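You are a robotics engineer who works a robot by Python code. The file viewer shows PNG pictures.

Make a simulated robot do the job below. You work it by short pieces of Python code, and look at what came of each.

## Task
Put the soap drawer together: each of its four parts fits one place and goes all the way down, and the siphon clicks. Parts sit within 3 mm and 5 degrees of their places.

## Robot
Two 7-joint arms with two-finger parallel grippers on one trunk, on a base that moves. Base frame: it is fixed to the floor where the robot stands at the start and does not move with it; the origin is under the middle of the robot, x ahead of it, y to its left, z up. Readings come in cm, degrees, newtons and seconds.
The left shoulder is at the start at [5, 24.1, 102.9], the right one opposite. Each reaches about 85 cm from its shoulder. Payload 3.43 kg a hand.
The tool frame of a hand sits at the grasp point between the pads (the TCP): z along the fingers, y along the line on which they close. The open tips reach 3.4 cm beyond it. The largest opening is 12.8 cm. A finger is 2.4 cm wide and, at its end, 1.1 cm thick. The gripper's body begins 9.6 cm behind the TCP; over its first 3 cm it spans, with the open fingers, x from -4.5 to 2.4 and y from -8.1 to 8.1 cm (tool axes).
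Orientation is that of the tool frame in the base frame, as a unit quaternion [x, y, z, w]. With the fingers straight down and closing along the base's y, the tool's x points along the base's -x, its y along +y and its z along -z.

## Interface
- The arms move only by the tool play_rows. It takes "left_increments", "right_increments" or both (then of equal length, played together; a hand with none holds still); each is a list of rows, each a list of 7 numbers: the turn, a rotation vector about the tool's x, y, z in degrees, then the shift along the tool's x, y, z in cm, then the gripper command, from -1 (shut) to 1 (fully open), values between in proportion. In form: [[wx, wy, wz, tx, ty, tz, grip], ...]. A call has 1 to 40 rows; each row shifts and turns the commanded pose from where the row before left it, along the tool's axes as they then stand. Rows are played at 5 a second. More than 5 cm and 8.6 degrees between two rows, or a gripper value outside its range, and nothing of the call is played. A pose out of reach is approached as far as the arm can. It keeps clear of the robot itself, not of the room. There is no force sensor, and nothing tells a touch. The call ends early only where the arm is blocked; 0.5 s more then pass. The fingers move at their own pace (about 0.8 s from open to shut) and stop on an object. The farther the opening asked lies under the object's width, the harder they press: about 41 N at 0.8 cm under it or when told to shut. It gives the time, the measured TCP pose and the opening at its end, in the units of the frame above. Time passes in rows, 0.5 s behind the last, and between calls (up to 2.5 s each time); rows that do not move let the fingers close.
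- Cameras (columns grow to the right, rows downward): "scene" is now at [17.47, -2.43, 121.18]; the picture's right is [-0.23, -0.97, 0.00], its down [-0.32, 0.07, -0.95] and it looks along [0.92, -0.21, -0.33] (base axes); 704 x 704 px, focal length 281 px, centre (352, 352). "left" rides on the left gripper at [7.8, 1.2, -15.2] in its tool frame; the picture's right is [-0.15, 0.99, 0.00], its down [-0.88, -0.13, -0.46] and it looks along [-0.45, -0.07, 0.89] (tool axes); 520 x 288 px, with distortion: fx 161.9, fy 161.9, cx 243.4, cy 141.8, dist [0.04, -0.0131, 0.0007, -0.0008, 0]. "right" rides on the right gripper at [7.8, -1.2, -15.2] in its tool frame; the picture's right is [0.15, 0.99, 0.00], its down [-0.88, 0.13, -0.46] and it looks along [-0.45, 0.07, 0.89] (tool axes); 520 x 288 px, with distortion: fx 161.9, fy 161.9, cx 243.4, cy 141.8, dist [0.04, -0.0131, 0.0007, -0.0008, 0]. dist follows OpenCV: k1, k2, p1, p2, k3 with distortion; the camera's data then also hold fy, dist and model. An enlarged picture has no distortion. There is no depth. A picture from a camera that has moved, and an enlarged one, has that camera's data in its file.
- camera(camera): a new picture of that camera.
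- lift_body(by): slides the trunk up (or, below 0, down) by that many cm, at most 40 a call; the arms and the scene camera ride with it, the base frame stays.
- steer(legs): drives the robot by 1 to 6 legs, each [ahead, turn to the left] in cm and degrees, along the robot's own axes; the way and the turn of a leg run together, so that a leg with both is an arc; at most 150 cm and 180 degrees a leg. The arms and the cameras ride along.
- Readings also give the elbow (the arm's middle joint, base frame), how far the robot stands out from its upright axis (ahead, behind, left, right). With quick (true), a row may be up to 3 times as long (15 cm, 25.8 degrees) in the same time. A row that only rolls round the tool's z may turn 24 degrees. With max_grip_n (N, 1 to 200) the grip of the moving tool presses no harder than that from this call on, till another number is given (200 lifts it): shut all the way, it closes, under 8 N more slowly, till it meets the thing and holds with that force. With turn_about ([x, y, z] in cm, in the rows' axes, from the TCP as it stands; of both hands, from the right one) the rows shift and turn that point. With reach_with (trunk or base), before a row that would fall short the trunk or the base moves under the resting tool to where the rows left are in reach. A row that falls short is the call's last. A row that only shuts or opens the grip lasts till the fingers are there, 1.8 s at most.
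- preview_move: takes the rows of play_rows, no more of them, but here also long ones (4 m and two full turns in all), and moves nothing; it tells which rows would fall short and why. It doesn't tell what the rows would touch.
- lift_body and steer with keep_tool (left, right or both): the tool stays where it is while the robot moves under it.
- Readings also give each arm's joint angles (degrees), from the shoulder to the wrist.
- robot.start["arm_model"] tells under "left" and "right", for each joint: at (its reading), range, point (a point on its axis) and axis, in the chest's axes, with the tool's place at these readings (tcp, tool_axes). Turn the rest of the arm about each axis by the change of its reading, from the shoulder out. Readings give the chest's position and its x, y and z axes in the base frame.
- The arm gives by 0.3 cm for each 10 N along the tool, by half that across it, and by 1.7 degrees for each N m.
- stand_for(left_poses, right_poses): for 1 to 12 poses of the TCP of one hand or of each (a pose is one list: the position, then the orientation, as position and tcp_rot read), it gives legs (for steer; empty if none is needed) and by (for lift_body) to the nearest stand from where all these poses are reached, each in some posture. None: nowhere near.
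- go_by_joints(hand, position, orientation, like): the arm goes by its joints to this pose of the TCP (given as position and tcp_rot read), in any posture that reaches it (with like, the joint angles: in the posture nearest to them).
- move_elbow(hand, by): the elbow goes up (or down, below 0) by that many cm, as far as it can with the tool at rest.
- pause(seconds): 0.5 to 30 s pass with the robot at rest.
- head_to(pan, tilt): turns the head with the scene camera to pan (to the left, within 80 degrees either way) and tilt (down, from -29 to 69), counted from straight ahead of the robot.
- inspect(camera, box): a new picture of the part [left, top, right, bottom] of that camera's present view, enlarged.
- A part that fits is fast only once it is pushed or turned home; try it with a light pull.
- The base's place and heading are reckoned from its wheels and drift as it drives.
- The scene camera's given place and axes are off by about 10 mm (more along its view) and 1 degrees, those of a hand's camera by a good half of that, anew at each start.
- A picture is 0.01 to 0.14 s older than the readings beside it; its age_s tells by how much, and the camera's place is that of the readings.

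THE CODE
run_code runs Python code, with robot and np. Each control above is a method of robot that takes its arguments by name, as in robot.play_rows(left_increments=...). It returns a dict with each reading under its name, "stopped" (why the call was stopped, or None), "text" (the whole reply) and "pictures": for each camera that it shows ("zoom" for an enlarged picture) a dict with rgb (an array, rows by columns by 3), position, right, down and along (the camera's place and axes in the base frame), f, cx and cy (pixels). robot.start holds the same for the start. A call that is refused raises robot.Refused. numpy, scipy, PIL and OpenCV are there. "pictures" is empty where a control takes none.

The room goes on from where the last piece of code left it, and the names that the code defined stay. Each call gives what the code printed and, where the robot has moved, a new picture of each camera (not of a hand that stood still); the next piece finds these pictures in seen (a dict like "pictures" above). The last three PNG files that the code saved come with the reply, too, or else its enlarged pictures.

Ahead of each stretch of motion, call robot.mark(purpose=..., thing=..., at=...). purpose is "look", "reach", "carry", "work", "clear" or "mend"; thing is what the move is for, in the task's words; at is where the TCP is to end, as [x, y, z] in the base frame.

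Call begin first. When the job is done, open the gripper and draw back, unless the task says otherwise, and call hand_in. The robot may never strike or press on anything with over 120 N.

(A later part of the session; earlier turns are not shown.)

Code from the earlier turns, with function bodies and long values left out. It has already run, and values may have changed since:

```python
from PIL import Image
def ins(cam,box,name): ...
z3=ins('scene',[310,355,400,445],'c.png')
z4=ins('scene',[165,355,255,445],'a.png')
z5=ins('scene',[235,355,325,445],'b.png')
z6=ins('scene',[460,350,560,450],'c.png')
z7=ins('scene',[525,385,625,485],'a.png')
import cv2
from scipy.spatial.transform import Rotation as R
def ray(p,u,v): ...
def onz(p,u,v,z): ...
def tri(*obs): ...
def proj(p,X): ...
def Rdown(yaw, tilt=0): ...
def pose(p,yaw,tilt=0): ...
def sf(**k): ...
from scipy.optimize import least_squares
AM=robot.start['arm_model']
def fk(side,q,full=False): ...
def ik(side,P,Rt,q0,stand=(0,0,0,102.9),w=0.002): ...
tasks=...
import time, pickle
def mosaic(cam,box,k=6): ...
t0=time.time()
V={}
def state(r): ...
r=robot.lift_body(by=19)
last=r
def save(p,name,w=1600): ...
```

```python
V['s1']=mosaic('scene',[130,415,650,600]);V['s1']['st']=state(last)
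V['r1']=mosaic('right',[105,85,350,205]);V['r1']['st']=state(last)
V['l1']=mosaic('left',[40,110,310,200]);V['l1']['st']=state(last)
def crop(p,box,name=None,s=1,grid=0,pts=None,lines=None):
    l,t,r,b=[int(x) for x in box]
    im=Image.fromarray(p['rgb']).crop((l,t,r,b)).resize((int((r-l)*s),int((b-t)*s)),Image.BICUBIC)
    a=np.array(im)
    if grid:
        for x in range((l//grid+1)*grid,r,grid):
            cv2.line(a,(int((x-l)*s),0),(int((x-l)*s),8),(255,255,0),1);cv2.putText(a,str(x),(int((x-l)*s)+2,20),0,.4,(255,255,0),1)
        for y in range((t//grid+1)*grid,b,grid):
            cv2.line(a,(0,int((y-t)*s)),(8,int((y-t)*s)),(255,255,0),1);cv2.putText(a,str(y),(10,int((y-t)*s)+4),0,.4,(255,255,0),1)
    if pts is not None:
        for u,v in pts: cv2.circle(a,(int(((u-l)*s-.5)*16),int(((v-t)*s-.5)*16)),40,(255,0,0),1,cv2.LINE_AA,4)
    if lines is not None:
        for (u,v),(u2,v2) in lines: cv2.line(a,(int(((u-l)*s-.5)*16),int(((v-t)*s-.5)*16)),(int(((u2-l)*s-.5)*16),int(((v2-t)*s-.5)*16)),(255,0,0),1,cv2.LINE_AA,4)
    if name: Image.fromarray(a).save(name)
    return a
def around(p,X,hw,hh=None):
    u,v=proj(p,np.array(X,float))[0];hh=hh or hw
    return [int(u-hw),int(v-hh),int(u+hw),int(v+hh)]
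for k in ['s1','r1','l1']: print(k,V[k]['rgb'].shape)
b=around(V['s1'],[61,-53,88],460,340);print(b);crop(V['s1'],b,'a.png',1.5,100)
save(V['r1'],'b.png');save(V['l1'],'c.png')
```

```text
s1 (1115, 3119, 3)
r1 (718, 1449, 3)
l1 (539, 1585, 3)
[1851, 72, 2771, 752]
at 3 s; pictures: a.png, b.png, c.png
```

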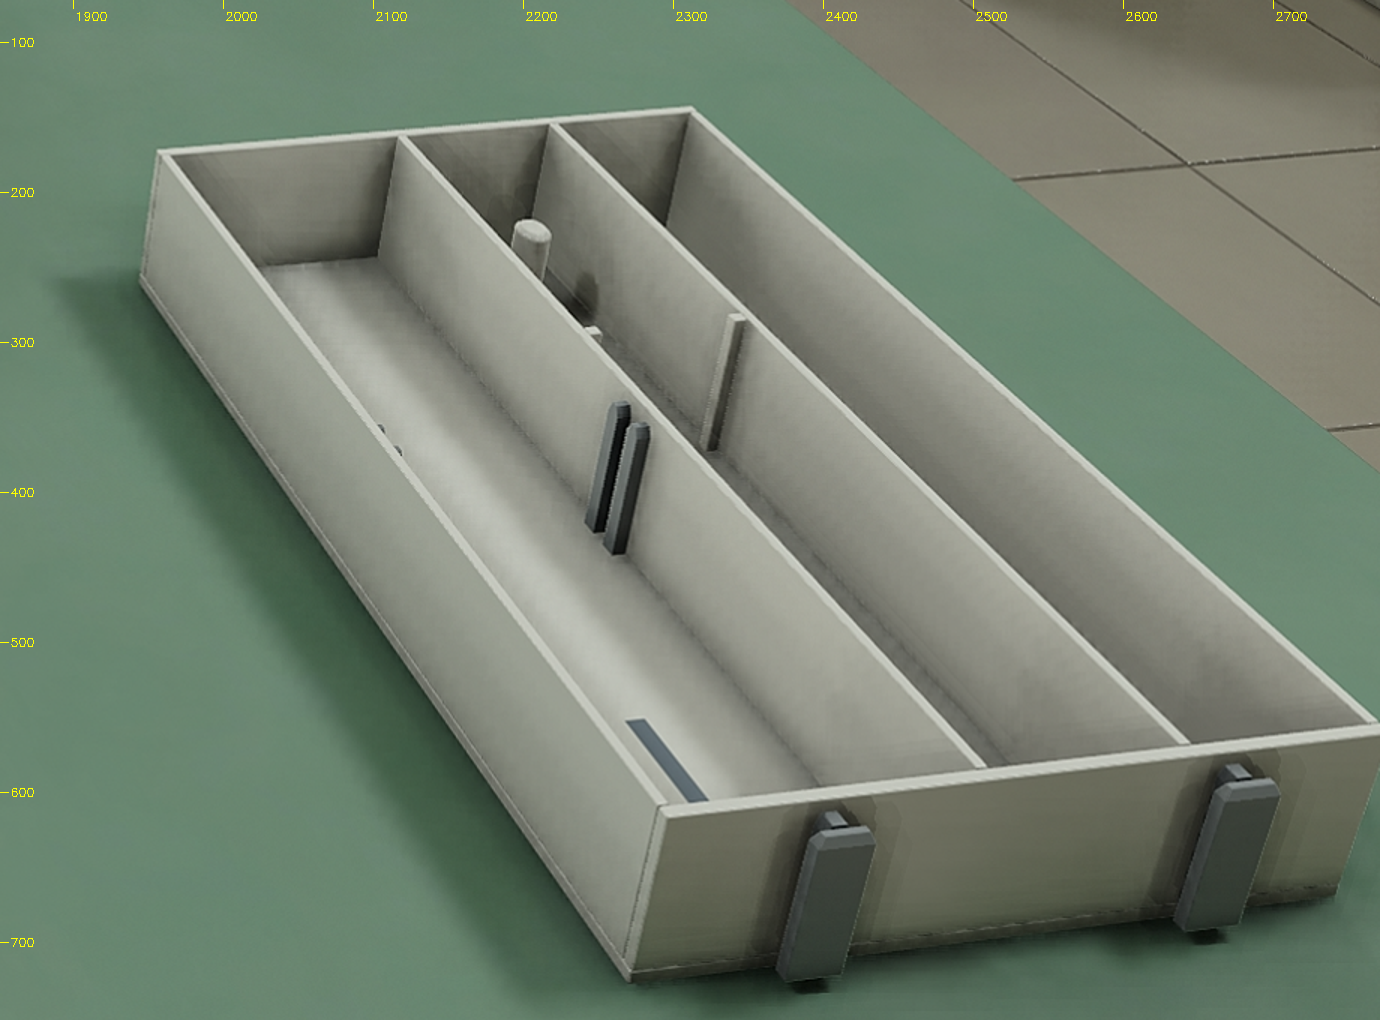

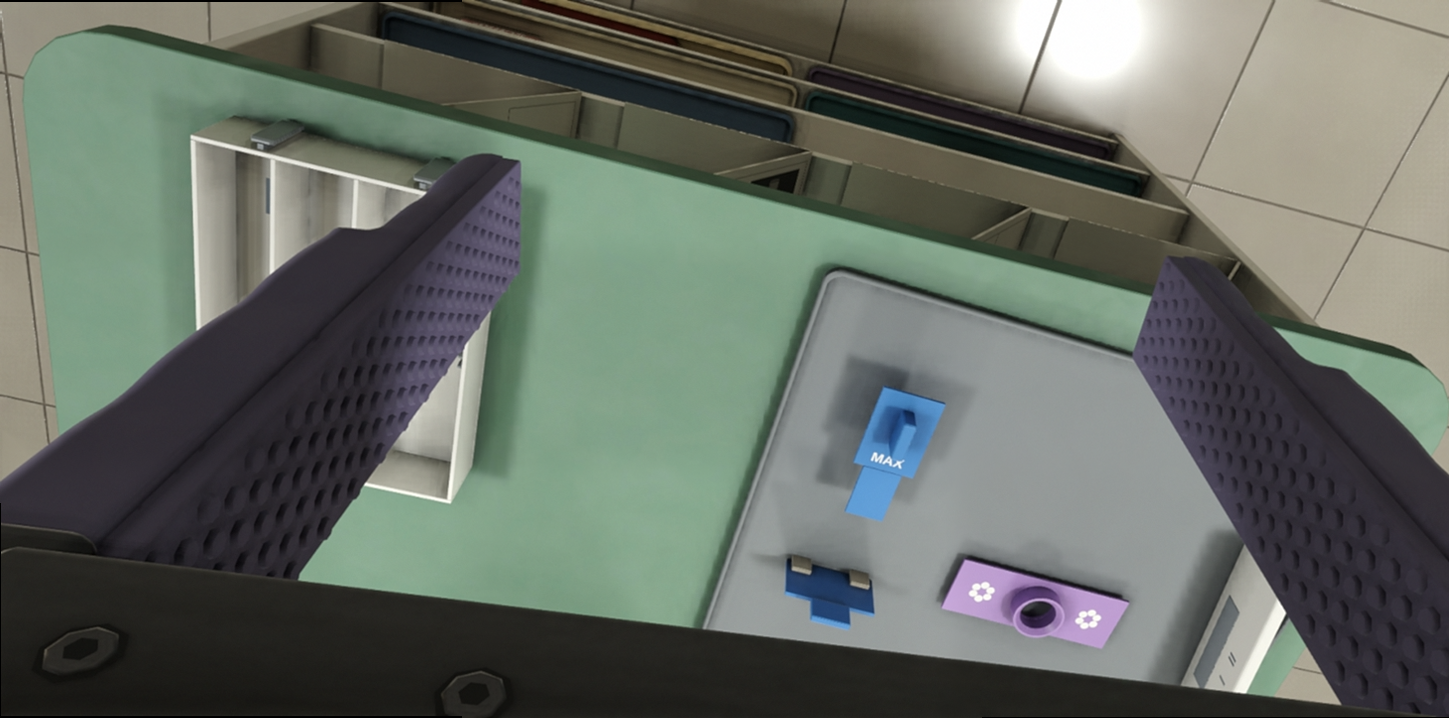

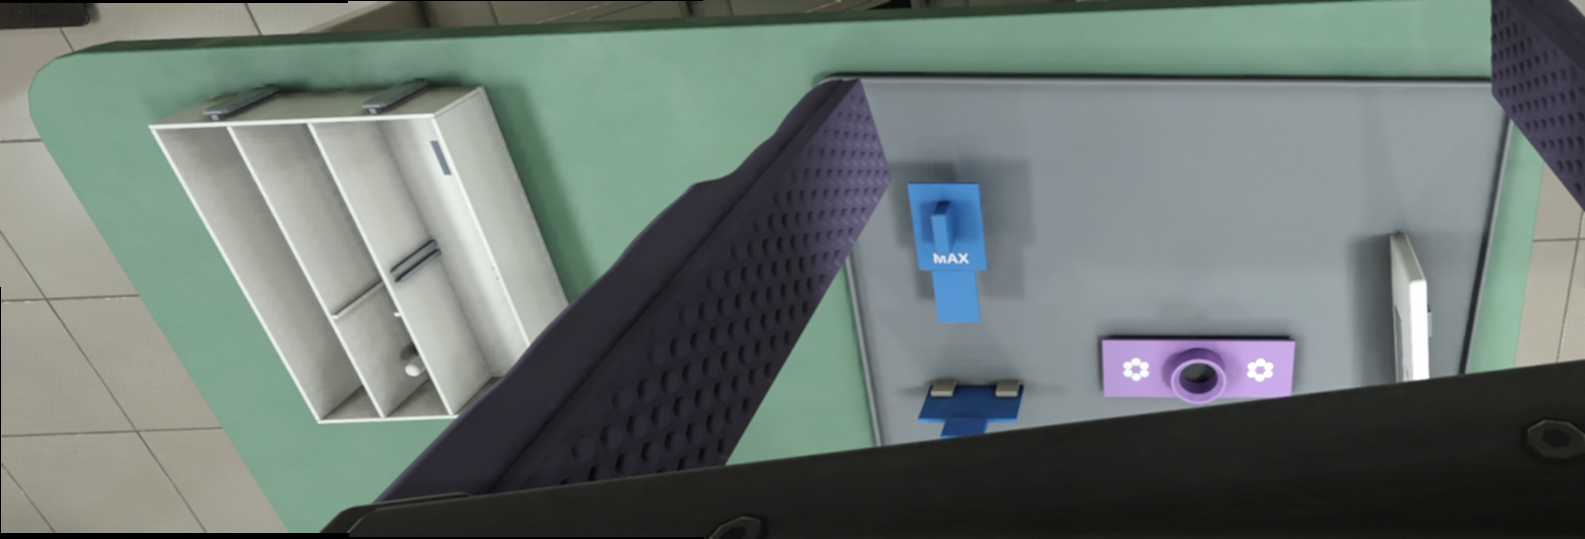

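```python
robot.mark(purpose='reach',thing='divider',at=[81,-16,94])
r=robot.steer(legs=[[25,20]]);print(r['text'])
r=robot.head_to(pan=-48,tilt=48);print(r['text'])
last=r
```

```text
clock: 5.2
left_position: [63.84, 23.58, 132.3]
left_tcp_rot: [-0.172, 0.985, 0.0, 0.0]
left_gripper_width: 12.79
left_joint angles: [130.9, 8.0, -89.2, 58.2, 123.4, -115.3, 58.3]
left_elbow: [42.09, 38.85, 142.45]
right_position: [67.18, -5.51, 134.85]
right_tcp_rot: [-0.171, 0.985, 0.0, 0.001]
right_gripper_width: 12.8
right_joint angles: [-17.2, 146.8, 51.2, 82.1, 143.7, -109.3, 37.2]
right_elbow: [50.96, -28.36, 146.93]
trunk travel left (down, up): [-38.9, 1.2]
robot x, y, heading: [24.7, 4.26, 20.0]
stands out: [48.4, 28.0, 32.7, 47.3]
chest position: [24.34, 4.33, 121.82]
chest axes: [[0.9401, 0.3409, 0.0004], [-0.3409, 0.9401, 0.0002], [-0.0003, -0.0003, 1.0]]
head pan, tilt: [-13.1, 19.0]
clock: 6.6
left_position: [63.89, 23.62, 132.28]
left_tcp_rot: [-0.172, 0.985, 0.0, 0.0]
left_gripper_width: 12.79
left_joint angles: [130.9, 8.0, -89.2, 58.2, 123.4, -115.3, 58.3]
left_elbow: [42.09, 38.85, 142.45]
right_position: [67.27, -5.59, 134.75]
right_tcp_rot: [-0.172, 0.985, 0.0, 0.001]
right_gripper_width: 12.8
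right_joint angles: [-17.2, 146.8, 51.2, 82.0, 143.7, -109.3, 37.2]
right_elbow: [51.5, -28.28, 146.89]
trunk travel left (down, up): [-38.9, 1.2]
robot x, y, heading: [24.72, 4.26, 20.0]
stands out: [48.5, 28.0, 32.7, 47.3]
chest position: [24.39, 4.36, 121.82]
chest axes: [[0.9401, 0.341, 0.0], [-0.341, 0.9401, 0.0], [0.0, 0.0, 1.0]]
head pan, tilt: [-48.0, 48.0]
at 7 s; pictures: scene, right, left
```

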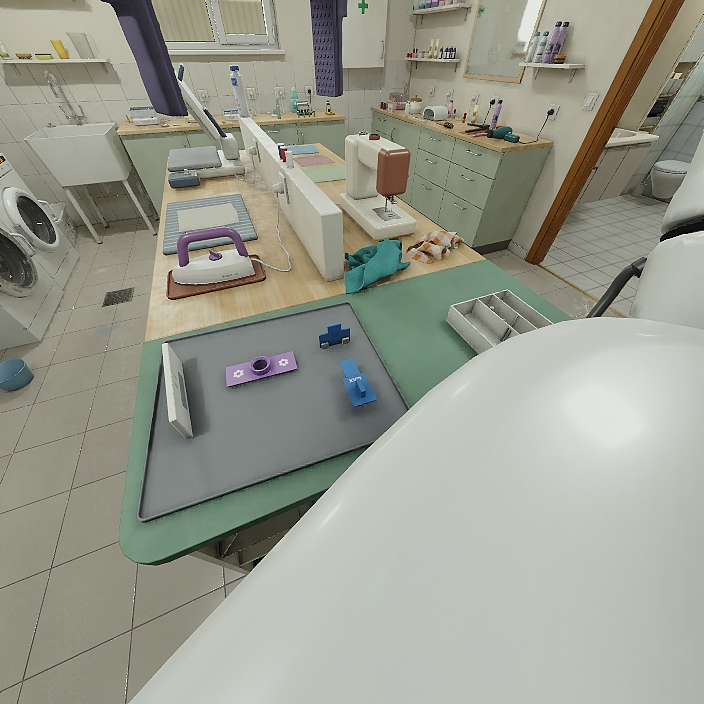

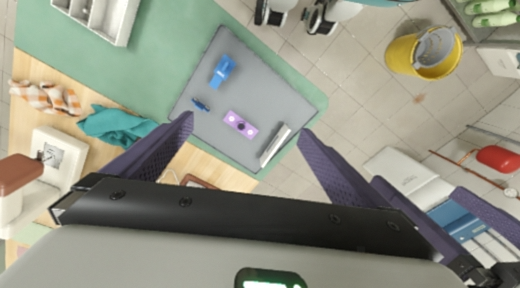

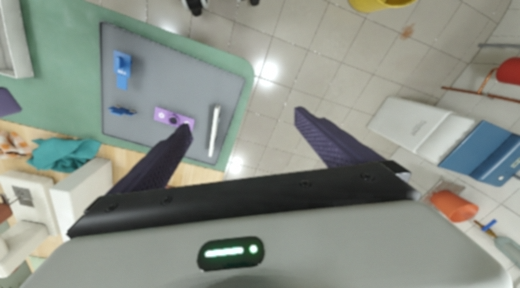

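```python
V['s2']=mosaic('scene',[120,270,570,540]);V['s2']['st']=state(last)
V['r2']=mosaic('right',[10,0,340,185]);V['r2']['st']=state(last)
V['l2']=mosaic('left',[0,0,265,180]);V['l2']['st']=state(last)
for k in ['s2','r2','l2']: print(k,V[k]['rgb'].shape)
save(V['s2'],'a.png');save(V['r2'],'b.png');save(V['l2'],'c.png')
pickle.dump(V,open('V.pkl','wb'))
```

```text
s2 (1625, 2705, 3)
r2 (1102, 1958, 3)
l2 (1078, 1583, 3)
at 7 s; pictures: a.png, b.png, c.png
```

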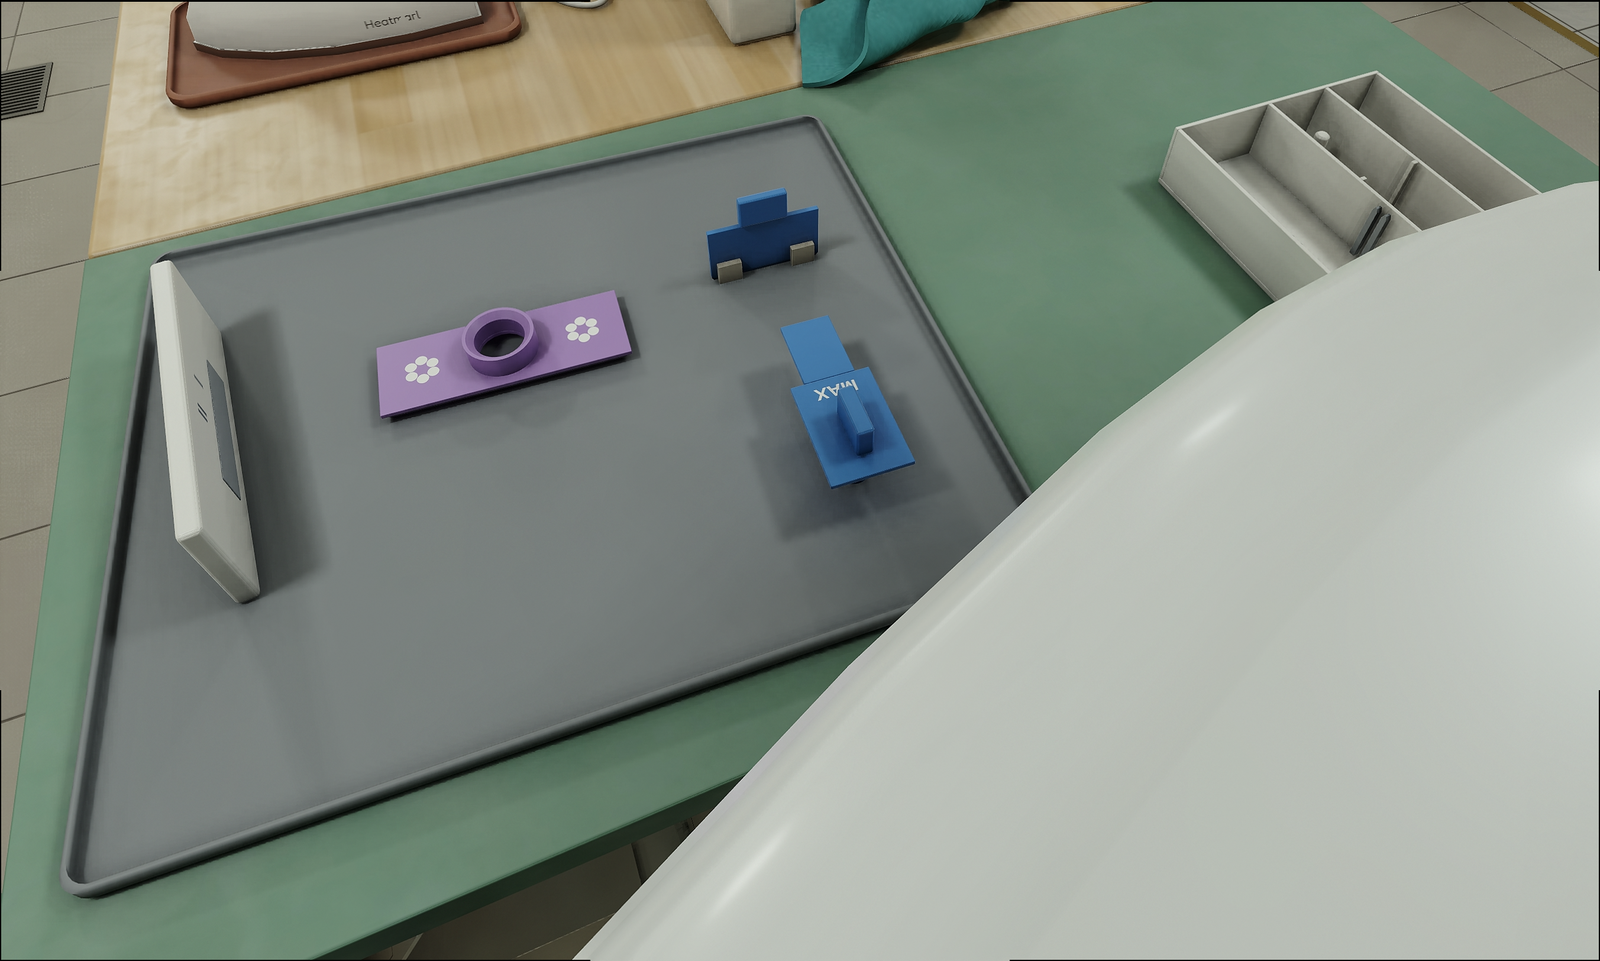

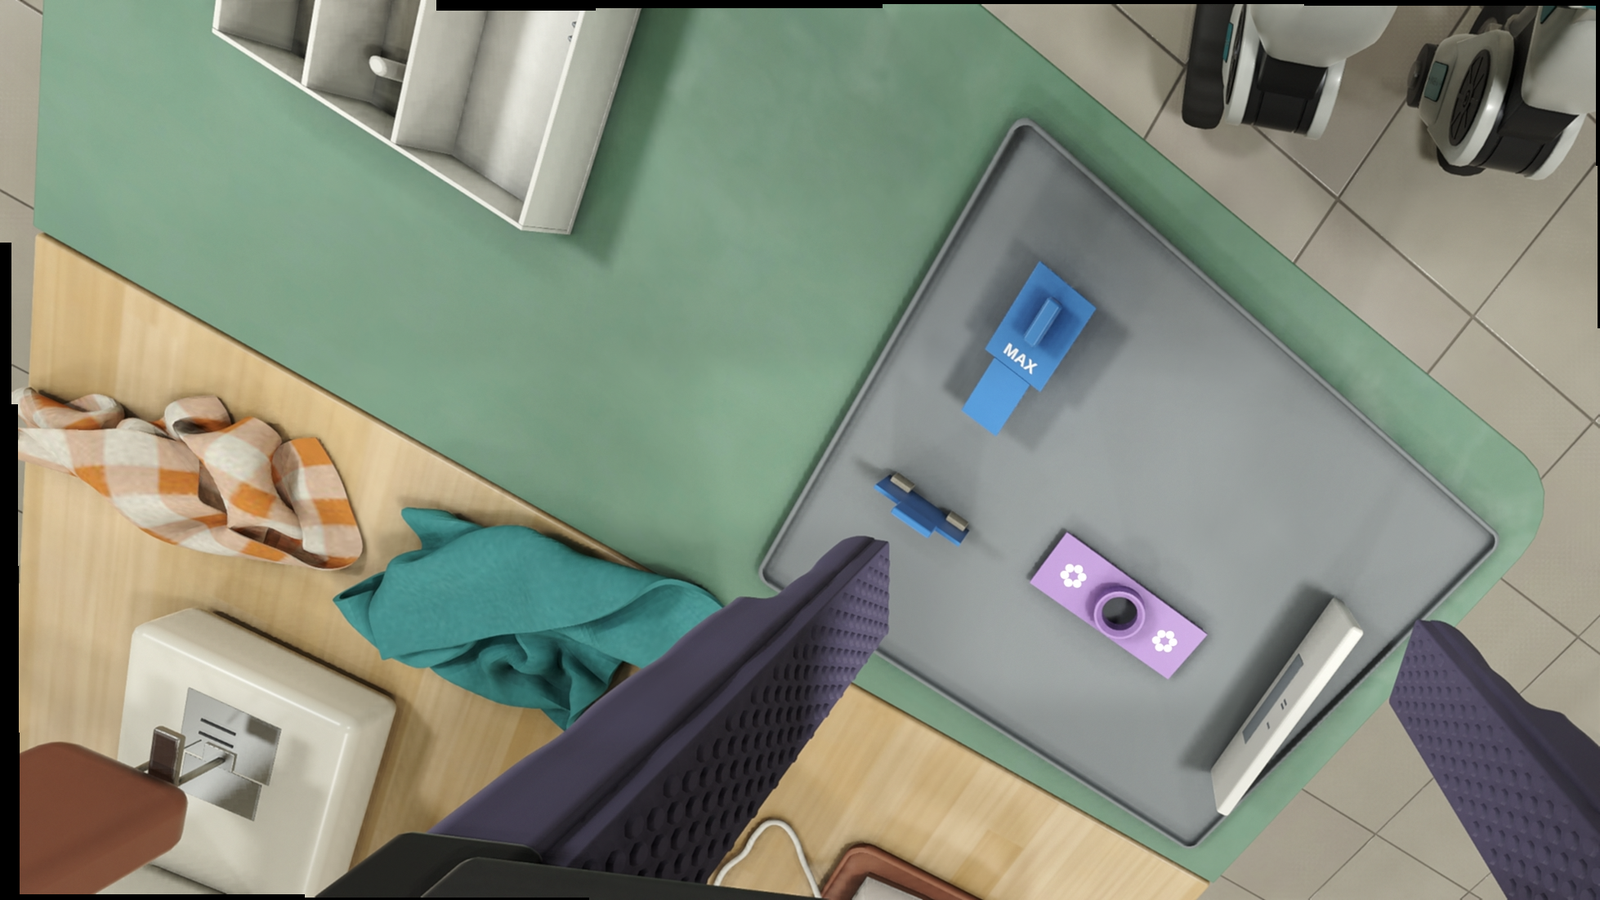

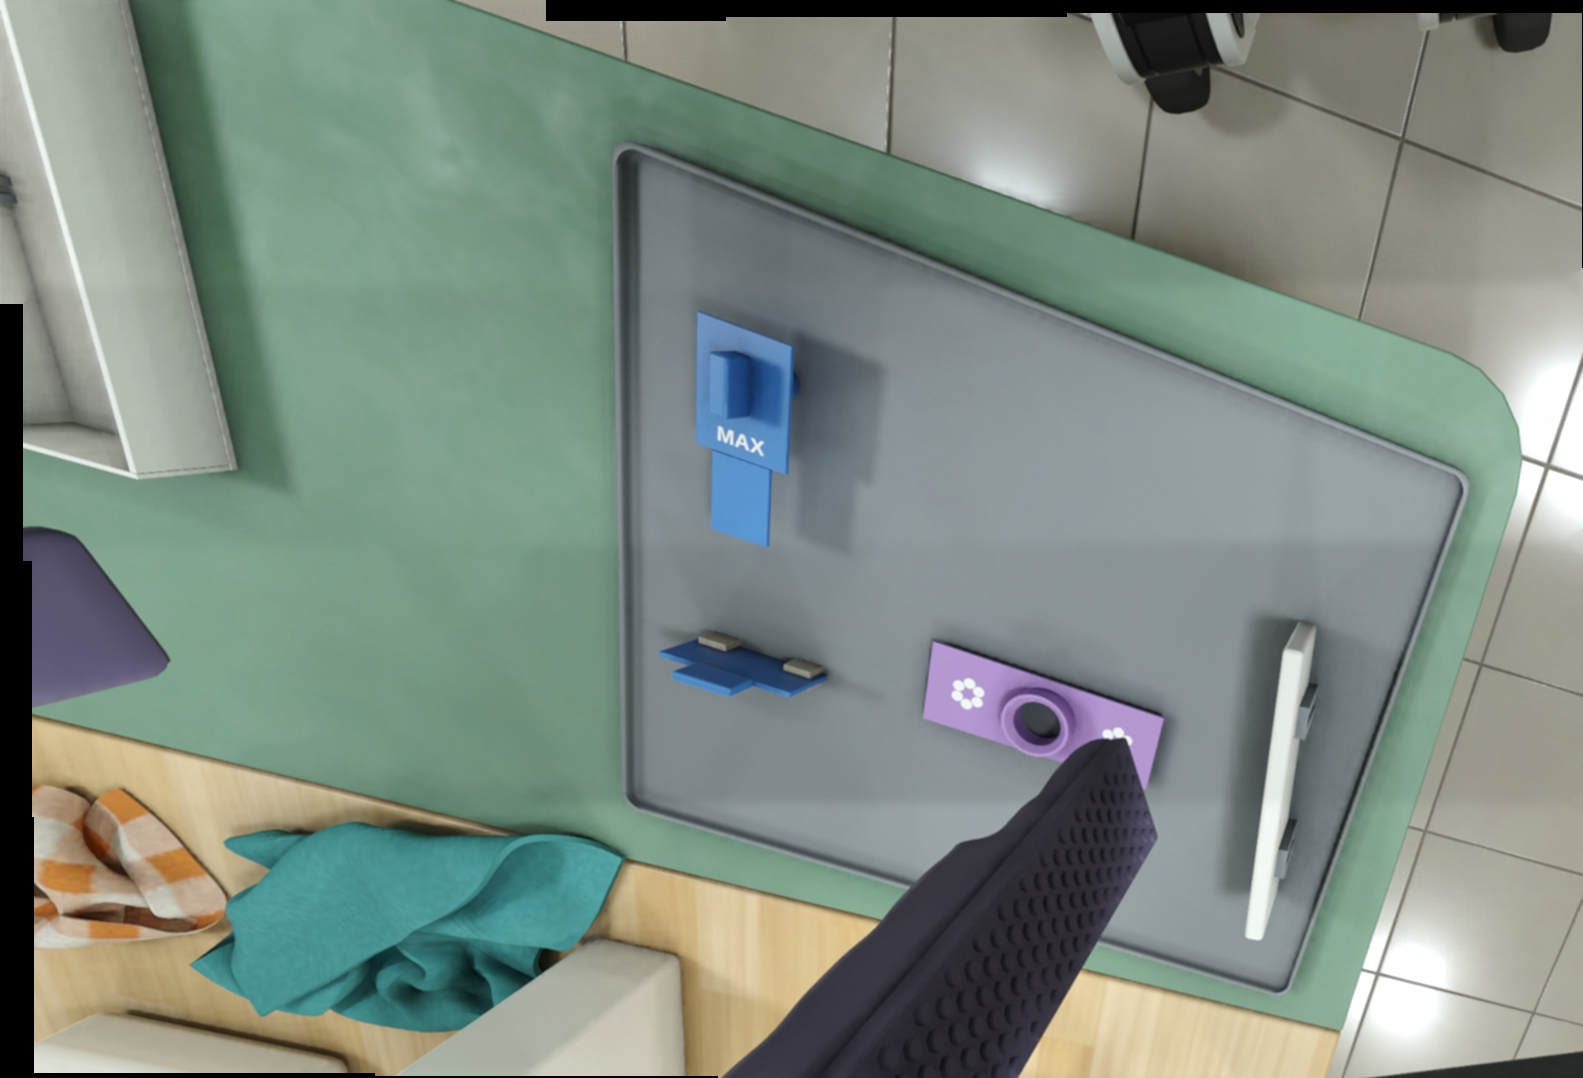

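```python
np.set_printoptions(precision=4,suppress=True,linewidth=170)
def camR(p):
    M=np.stack([p['right'],p['down'],p['along']],1);return R.from_matrix(M)
for k in ['r0','r1','r2','l0','l1','l2']:
    p=V[k];side='right' if k[0]=='r' else 'left';st=p['st']
    Rt=R.from_quat(st[side+'_tcp_rot'])
    P,T=fk(side,st[side+'_joint angles'])
    Cx=np.array(st['chest axes']).T
    print(k,p['position'],'tcp',st[side+'_position'],'off',Rt.inv().apply(p['position']-st[side+'_position']),'fk',(Cx@P+st['chest position']).round(2),(Rt.inv()*camR(p)).as_rotvec(degrees=True))
for k in ['s0','s1','s2']: print(k,V[k]['position'],V[k]['along'],V[k]['right'])
for i in range(3):
    c=robot.camera(camera='right');print(c['pictures']['right']['position'],c['pictures']['right']['along'],c.get('right_position'))
print(c['text'])
print(seen['right']['position'])
```

```text
r0 [ 29.23 -25.13 131.13] tcp [37.01, -23.82, 115.9] off [  7.78    -1.3405 -15.2273] fk [ 37.07 -23.98 115.9 ] [-22.4743 -19.1623  79.9586]
r1 [ 29.3  -25.21 150.09] tcp [37.03, -23.98, 134.8] off [  7.73    -1.2606 -15.2875] fk [ 36.94 -23.95 134.79] [-22.4749 -19.1976  80.0106]
r2 [ 60.36  -9.3  150.03] tcp [67.27, -5.59, 134.75] off [  7.7283  -1.1539 -15.2949] fk [ 67.34  -5.54 134.91] [-22.2542 -19.0696  79.9427]
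l0 [ 35.86   5.87 128.51] tcp [43.77, 4.61, 113.25] off [  7.9075   1.2758 -15.26  ] fk [ 43.83   4.65 113.41] [-19.9712 -23.3004  96.5492]
l1 [ 35.95   5.96 147.55] tcp [43.84, 4.71, 132.3] off [  7.8875   1.2658 -15.25  ] fk [ 43.71   4.72 132.3 ] [-20.08   -23.2471  96.4516]
l2 [ 56.25  22.15 147.53] tcp [63.89, 23.62, 132.28] off [  7.6861   1.2062 -15.25  ] fk [ 64.03  23.69 132.36] [-20.1396 -23.1352  96.2857]
s0 [ 17.47  -2.43 121.18] [ 0.9209 -0.2138 -0.3261] [-0.2262 -0.9741  0.    ]
s1 [ 17.49  -2.43 140.09] [ 0.9208 -0.2138 -0.3262] [-0.2262 -0.9741  0.    ]
s2 [ 38.75   2.52 135.02] [ 0.5901 -0.3148 -0.7434] [-0.4706 -0.8823  0.    ]
[ 60.36  -9.3  150.03] [ 0.4     0.216  -0.8907] None
[ 60.36  -9.3  150.03] [ 0.4     0.216  -0.8907] None
[ 60.36  -9.3  150.03] [ 0.4     0.216  -0.8907] None
taken
[ 60.36  -9.3  150.03]
at 7 s; pictures: none, as the robot has not moved
```

```python
np.set_printoptions(precision=2,suppress=True,linewidth=170)
OBS=[] # (view, name, x, y normalised)
def add(view,pic,scale,d,off=(0,0)):
    for n,(u,v) in d.items():
        OBS.append((view,n,(u/scale+off[0]-pic['cx'])/pic['f'],(v/scale+off[1]-pic['cy'])/pic['f']))
add('s0',z7,1,dict(dFL=(37,353),dFR=(671,307),dFRb=(617,466)))
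add('s0',z6,1,dict(dBR=(481,196),dBL=(31,220),dBLb=(14,340)))
add('s0',z3,1,dict(sNL=(255,601),sNR=(447,593),sFL=(246,457),sFR=(417,451),tL=(270,378),tR=(371,375),vL=(190,234),vR=(416,227)))
add('s0',z5,1,dict(lNL=(83,430),lNR=(574,412),lFR=(586,330),lFL=(132,345)))
add('s1',V['s1'],1.5,dict(dFL=(661,812),dBL=(157,151),dBR=(693,107),dFLb=(630,981),dFRb=(1336,895),dBLb=(139,283)),(1851,72))
add('r0',V['r0'],1600/V['r0']['rgb'].shape[1],dict(dFR=(200,170),sNR=(946,415),sNL=(1010,429),dFRb=(262,141)))
add('r1',V['r1'],1,dict(dFR=(191,136),dFRb=(234,117),dBL=(451,502),sNR=(883,387),sNL=(945,402),sFR=(854,462),sFL=(913,478),tR=(846,511),tL=(883,520),lNR=(965,559),lNL=(1129,601),lFL=(1103,648),lFR=(942,607)))
add('l1',V['l1'],1,dict(dFR=(150,126),dFL=(436,115),dFLb=(484,88),dBR=(319,422),sNR=(908,183),sNL=(979,183),sFR=(919,270),sFL=(986,269),tR=(938,323),tL=(980,322),lNR=(1102,339),lNL=(1294,340),lFL=(1292,397),lFR=(1105,396)))
add('s2',V['s2'],1600/2705,dict(dBL=(1177,128),dBR=(1377,71),dBLb=(1158,181),sNL=(831,486),sNR=(914,461),sFL=(792,387),sFR=(868,367),tL=(781,327),tR=(828,316),lNL=(380,416),lNR=(631,350),lFR=(614,291),lFL=(376,347),vL=(708,233),vR=(818,207)))
add('r2',V['r2'],1600/1958,dict(dBR=(212,33),dBL=(522,229),dBLb=(571,234),sNR=(1040,262),sNL=(1096,307),sFL=(1041,391),sFR=(986,349),tR=(962,409),tL=(996,435),lNR=(1066,532),lNL=(1207,634),lFL=(1171,679),lFR=(1030,580)))
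add('l2',V['l2'],1,dict(dBL=(137,478),dBLb=(237,470),sNR=(698,313),sNL=(792,346),sFL=(787,473),sFR=(696,443),tR=(711,528),tL=(768,546),lNR=(933,641),lNL=(1163,717),lFR=(923,717)))
names=sorted(set(o[1] for o in OBS))
CAMS=['scene','right','left']
def truepose(view,mount,drift):
    p=V[view];Rc=camR(p);m=mount[p['cam']]
    pos=p['position']+Rc.apply(m[:3]);Rc=Rc*R.from_rotvec(np.radians(m[3:]))
    if view[1:] in('0','1'):
        Rd=R.from_euler('z',drift[2],degrees=True);pos=Rd.apply(pos)+[drift[0],drift[1],0];Rc=Rd*Rc
    return pos,Rc.as_matrix()
def nray(view,x,y): p=V[view];return (p,x*p['f']+p['cx'],y*p['f']+p['cy'])
X0=np.array([tri(*[nray(o[0],o[2],o[3]) for o in OBS if o[1]==n])[0] for n in names])
def unpack(z): return dict(zip(CAMS,z[:18].reshape(3,6))),z[18:21],dict(zip(names,z[21:].reshape(-1,3)))
def res(z):
    mount,drift,P=unpack(z);T={v:truepose(v,mount,drift) for v in set(o[0] for o in OBS)};r=[]
    for v,n,x,y in OBS:
        c=(P[n]-T[v][0])@T[v][1];r+=[(c[0]/c[2]-x)*1000,(c[1]/c[2]-y)*1000]
    pr=np.r_[mount['scene']/[.7,.7,1,.7,.7,.7],mount['right']/[.4,.4,.5,.4,.4,.4],mount['left']/[.4,.4,.5,.4,.4,.4],drift/[.5,.5,.5]]
    lev=[]
    for g in [['dFL','dFR','dBL','dBR'],['dFLb','dFRb','dBLb'],['lNL','lNR','lFL','lFR'],['sNL','sNR','sFL','sFR']]:
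        zz=np.array([P[n][2] for n in g]);lev+=list((zz-zz.mean())/.03)
    return np.r_[r,pr,lev]
sol=least_squares(res,np.r_[np.zeros(21),X0.ravel()],loss='soft_l1')
mount,drift,P=unpack(sol.x);print(mount,drift)
rr=res(sol.x)[:2*len(OBS)].reshape(-1,2);print('rms',np.sqrt((rr**2).mean()))
for o,e in zip(OBS,rr):
    if np.hypot(*e)>1.5: print(o[:2],e)
for n in names: print(n,P[n])
C=np.linalg.inv(sol.jac.T@sol.jac);print(np.sqrt(np.diag(C))[:24])
```

```text
{'scene': array([0.37, 0.29, 1.19, 0.94, 0.16, 0.06]), 'right': array([-0.55,  0.29,  0.5 ,  0.41, -0.38, -0.13]), 'left': array([-0.05,  0.82, -0.1 ,  0.08,  0.47,  0.47])} [-0.3  -0.04  0.33]
rms 0.7473351664821948
('r0', 'dFR') [-2.22 -0.66]
('l1', 'dFR') [1.41 1.68]
('l1', 'dBR') [1.64 1.55]
('l1', 'sNR') [0.2  1.59]
('l1', 'lFL') [-1.73 -0.61]
('s2', 'sFL') [-1.29  1.  ]
('r2', 'dBLb') [-0.66  1.44]
('r2', 'lNR') [1.43 0.81]
('r2', 'lNL') [1.52 0.57]
('r2', 'lFL') [-1.76  1.25]
('r2', 'lFR') [0.51 3.83]
('l2', 'sFL') [-1.84  0.25]
('l2', 'tL') [-1.59 -0.05]
dBL [ 76.7  -46.24  90.75]
dBLb [ 76.78 -46.26  85.77]
dBR [ 74.88 -64.14  90.76]
dFL [ 52.99 -43.65  90.77]
dFLb [ 52.96 -43.84  85.76]
dFR [ 51.06 -61.67  90.77]
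dFRb [ 51.11 -61.76  85.75]
lFL [86.63  7.63 86.82]
lFR [84.32 -6.97 86.81]
lNL [81.29  8.41 86.8 ]
lNR [79.04 -6.16 86.81]
sFL [ 69.9  -12.52  89.61]
sFR [ 69.21 -17.11  89.61]
sNL [ 63.23 -11.47  89.61]
sNR [ 62.6  -16.09  89.6 ]
tL [ 74.22 -14.05  89.52]
tR [ 73.75 -16.98  89.57]
vL [ 82.74 -13.18  90.41]
vR [ 81.63 -20.46  90.4 ]
[0.25 0.26 0.18 0.11 0.15 0.07 0.22 0.18 0.34 0.1  0.12 0.12 0.24 0.26 0.3  0.17 0.13 0.13 0.12 0.11 0.08 0.2  0.29 0.33]
at 7 s; pictures: none, as the robot has not moved
```

```python
def tv(view):
    pos,Rm=truepose(view,mount,drift);p=dict(V[view]);p.update(position=pos,right=Rm[:,0],down=Rm[:,1],along=Rm[:,2]);return p
def sheet(items,name,cols=None):
    ims=[crop(*it[:2],None,*it[2:]) if not isinstance(it,np.ndarray) else it for it in items];cols=cols or len(ims)
    rows=[ims[i:i+cols] for i in range(0,len(ims),cols)]
    W=max(sum(i.shape[1]+4 for i in r) for r in rows);H=sum(max(i.shape[0] for i in r)+4 for r in rows)
    A=np.zeros((H,W,3),np.uint8);y=0
    for r in rows:
        x=0
        for i in r: A[y:y+i.shape[0],x:x+i.shape[1]]=i;x+=i.shape[1]+4
        y+=max(i.shape[0] for i in r)+4
    Image.fromarray(A).save(name)
sheet([(V['l2'],[1230,610,1350,780],5,20),(V['l2'],[1220,790,1340,960],5,20)],'a.png')
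sheet([(tv(k),around(tv(k),[82.2,-16.8,89.5],130,110),3,50) for k in ['s0','s2','l2','r2']],'b.png',2)
sheet([(tv(k),around(tv(k),[64,-51,89],110,110),3.5,50) for k in ['s0','s1','s2']]+[(tv('l1'),around(tv('l1'),[64,-51,89],77,77),5,50)],'c.png',2)
```

```text
at 7 s; pictures: a.png, b.png, c.png
```

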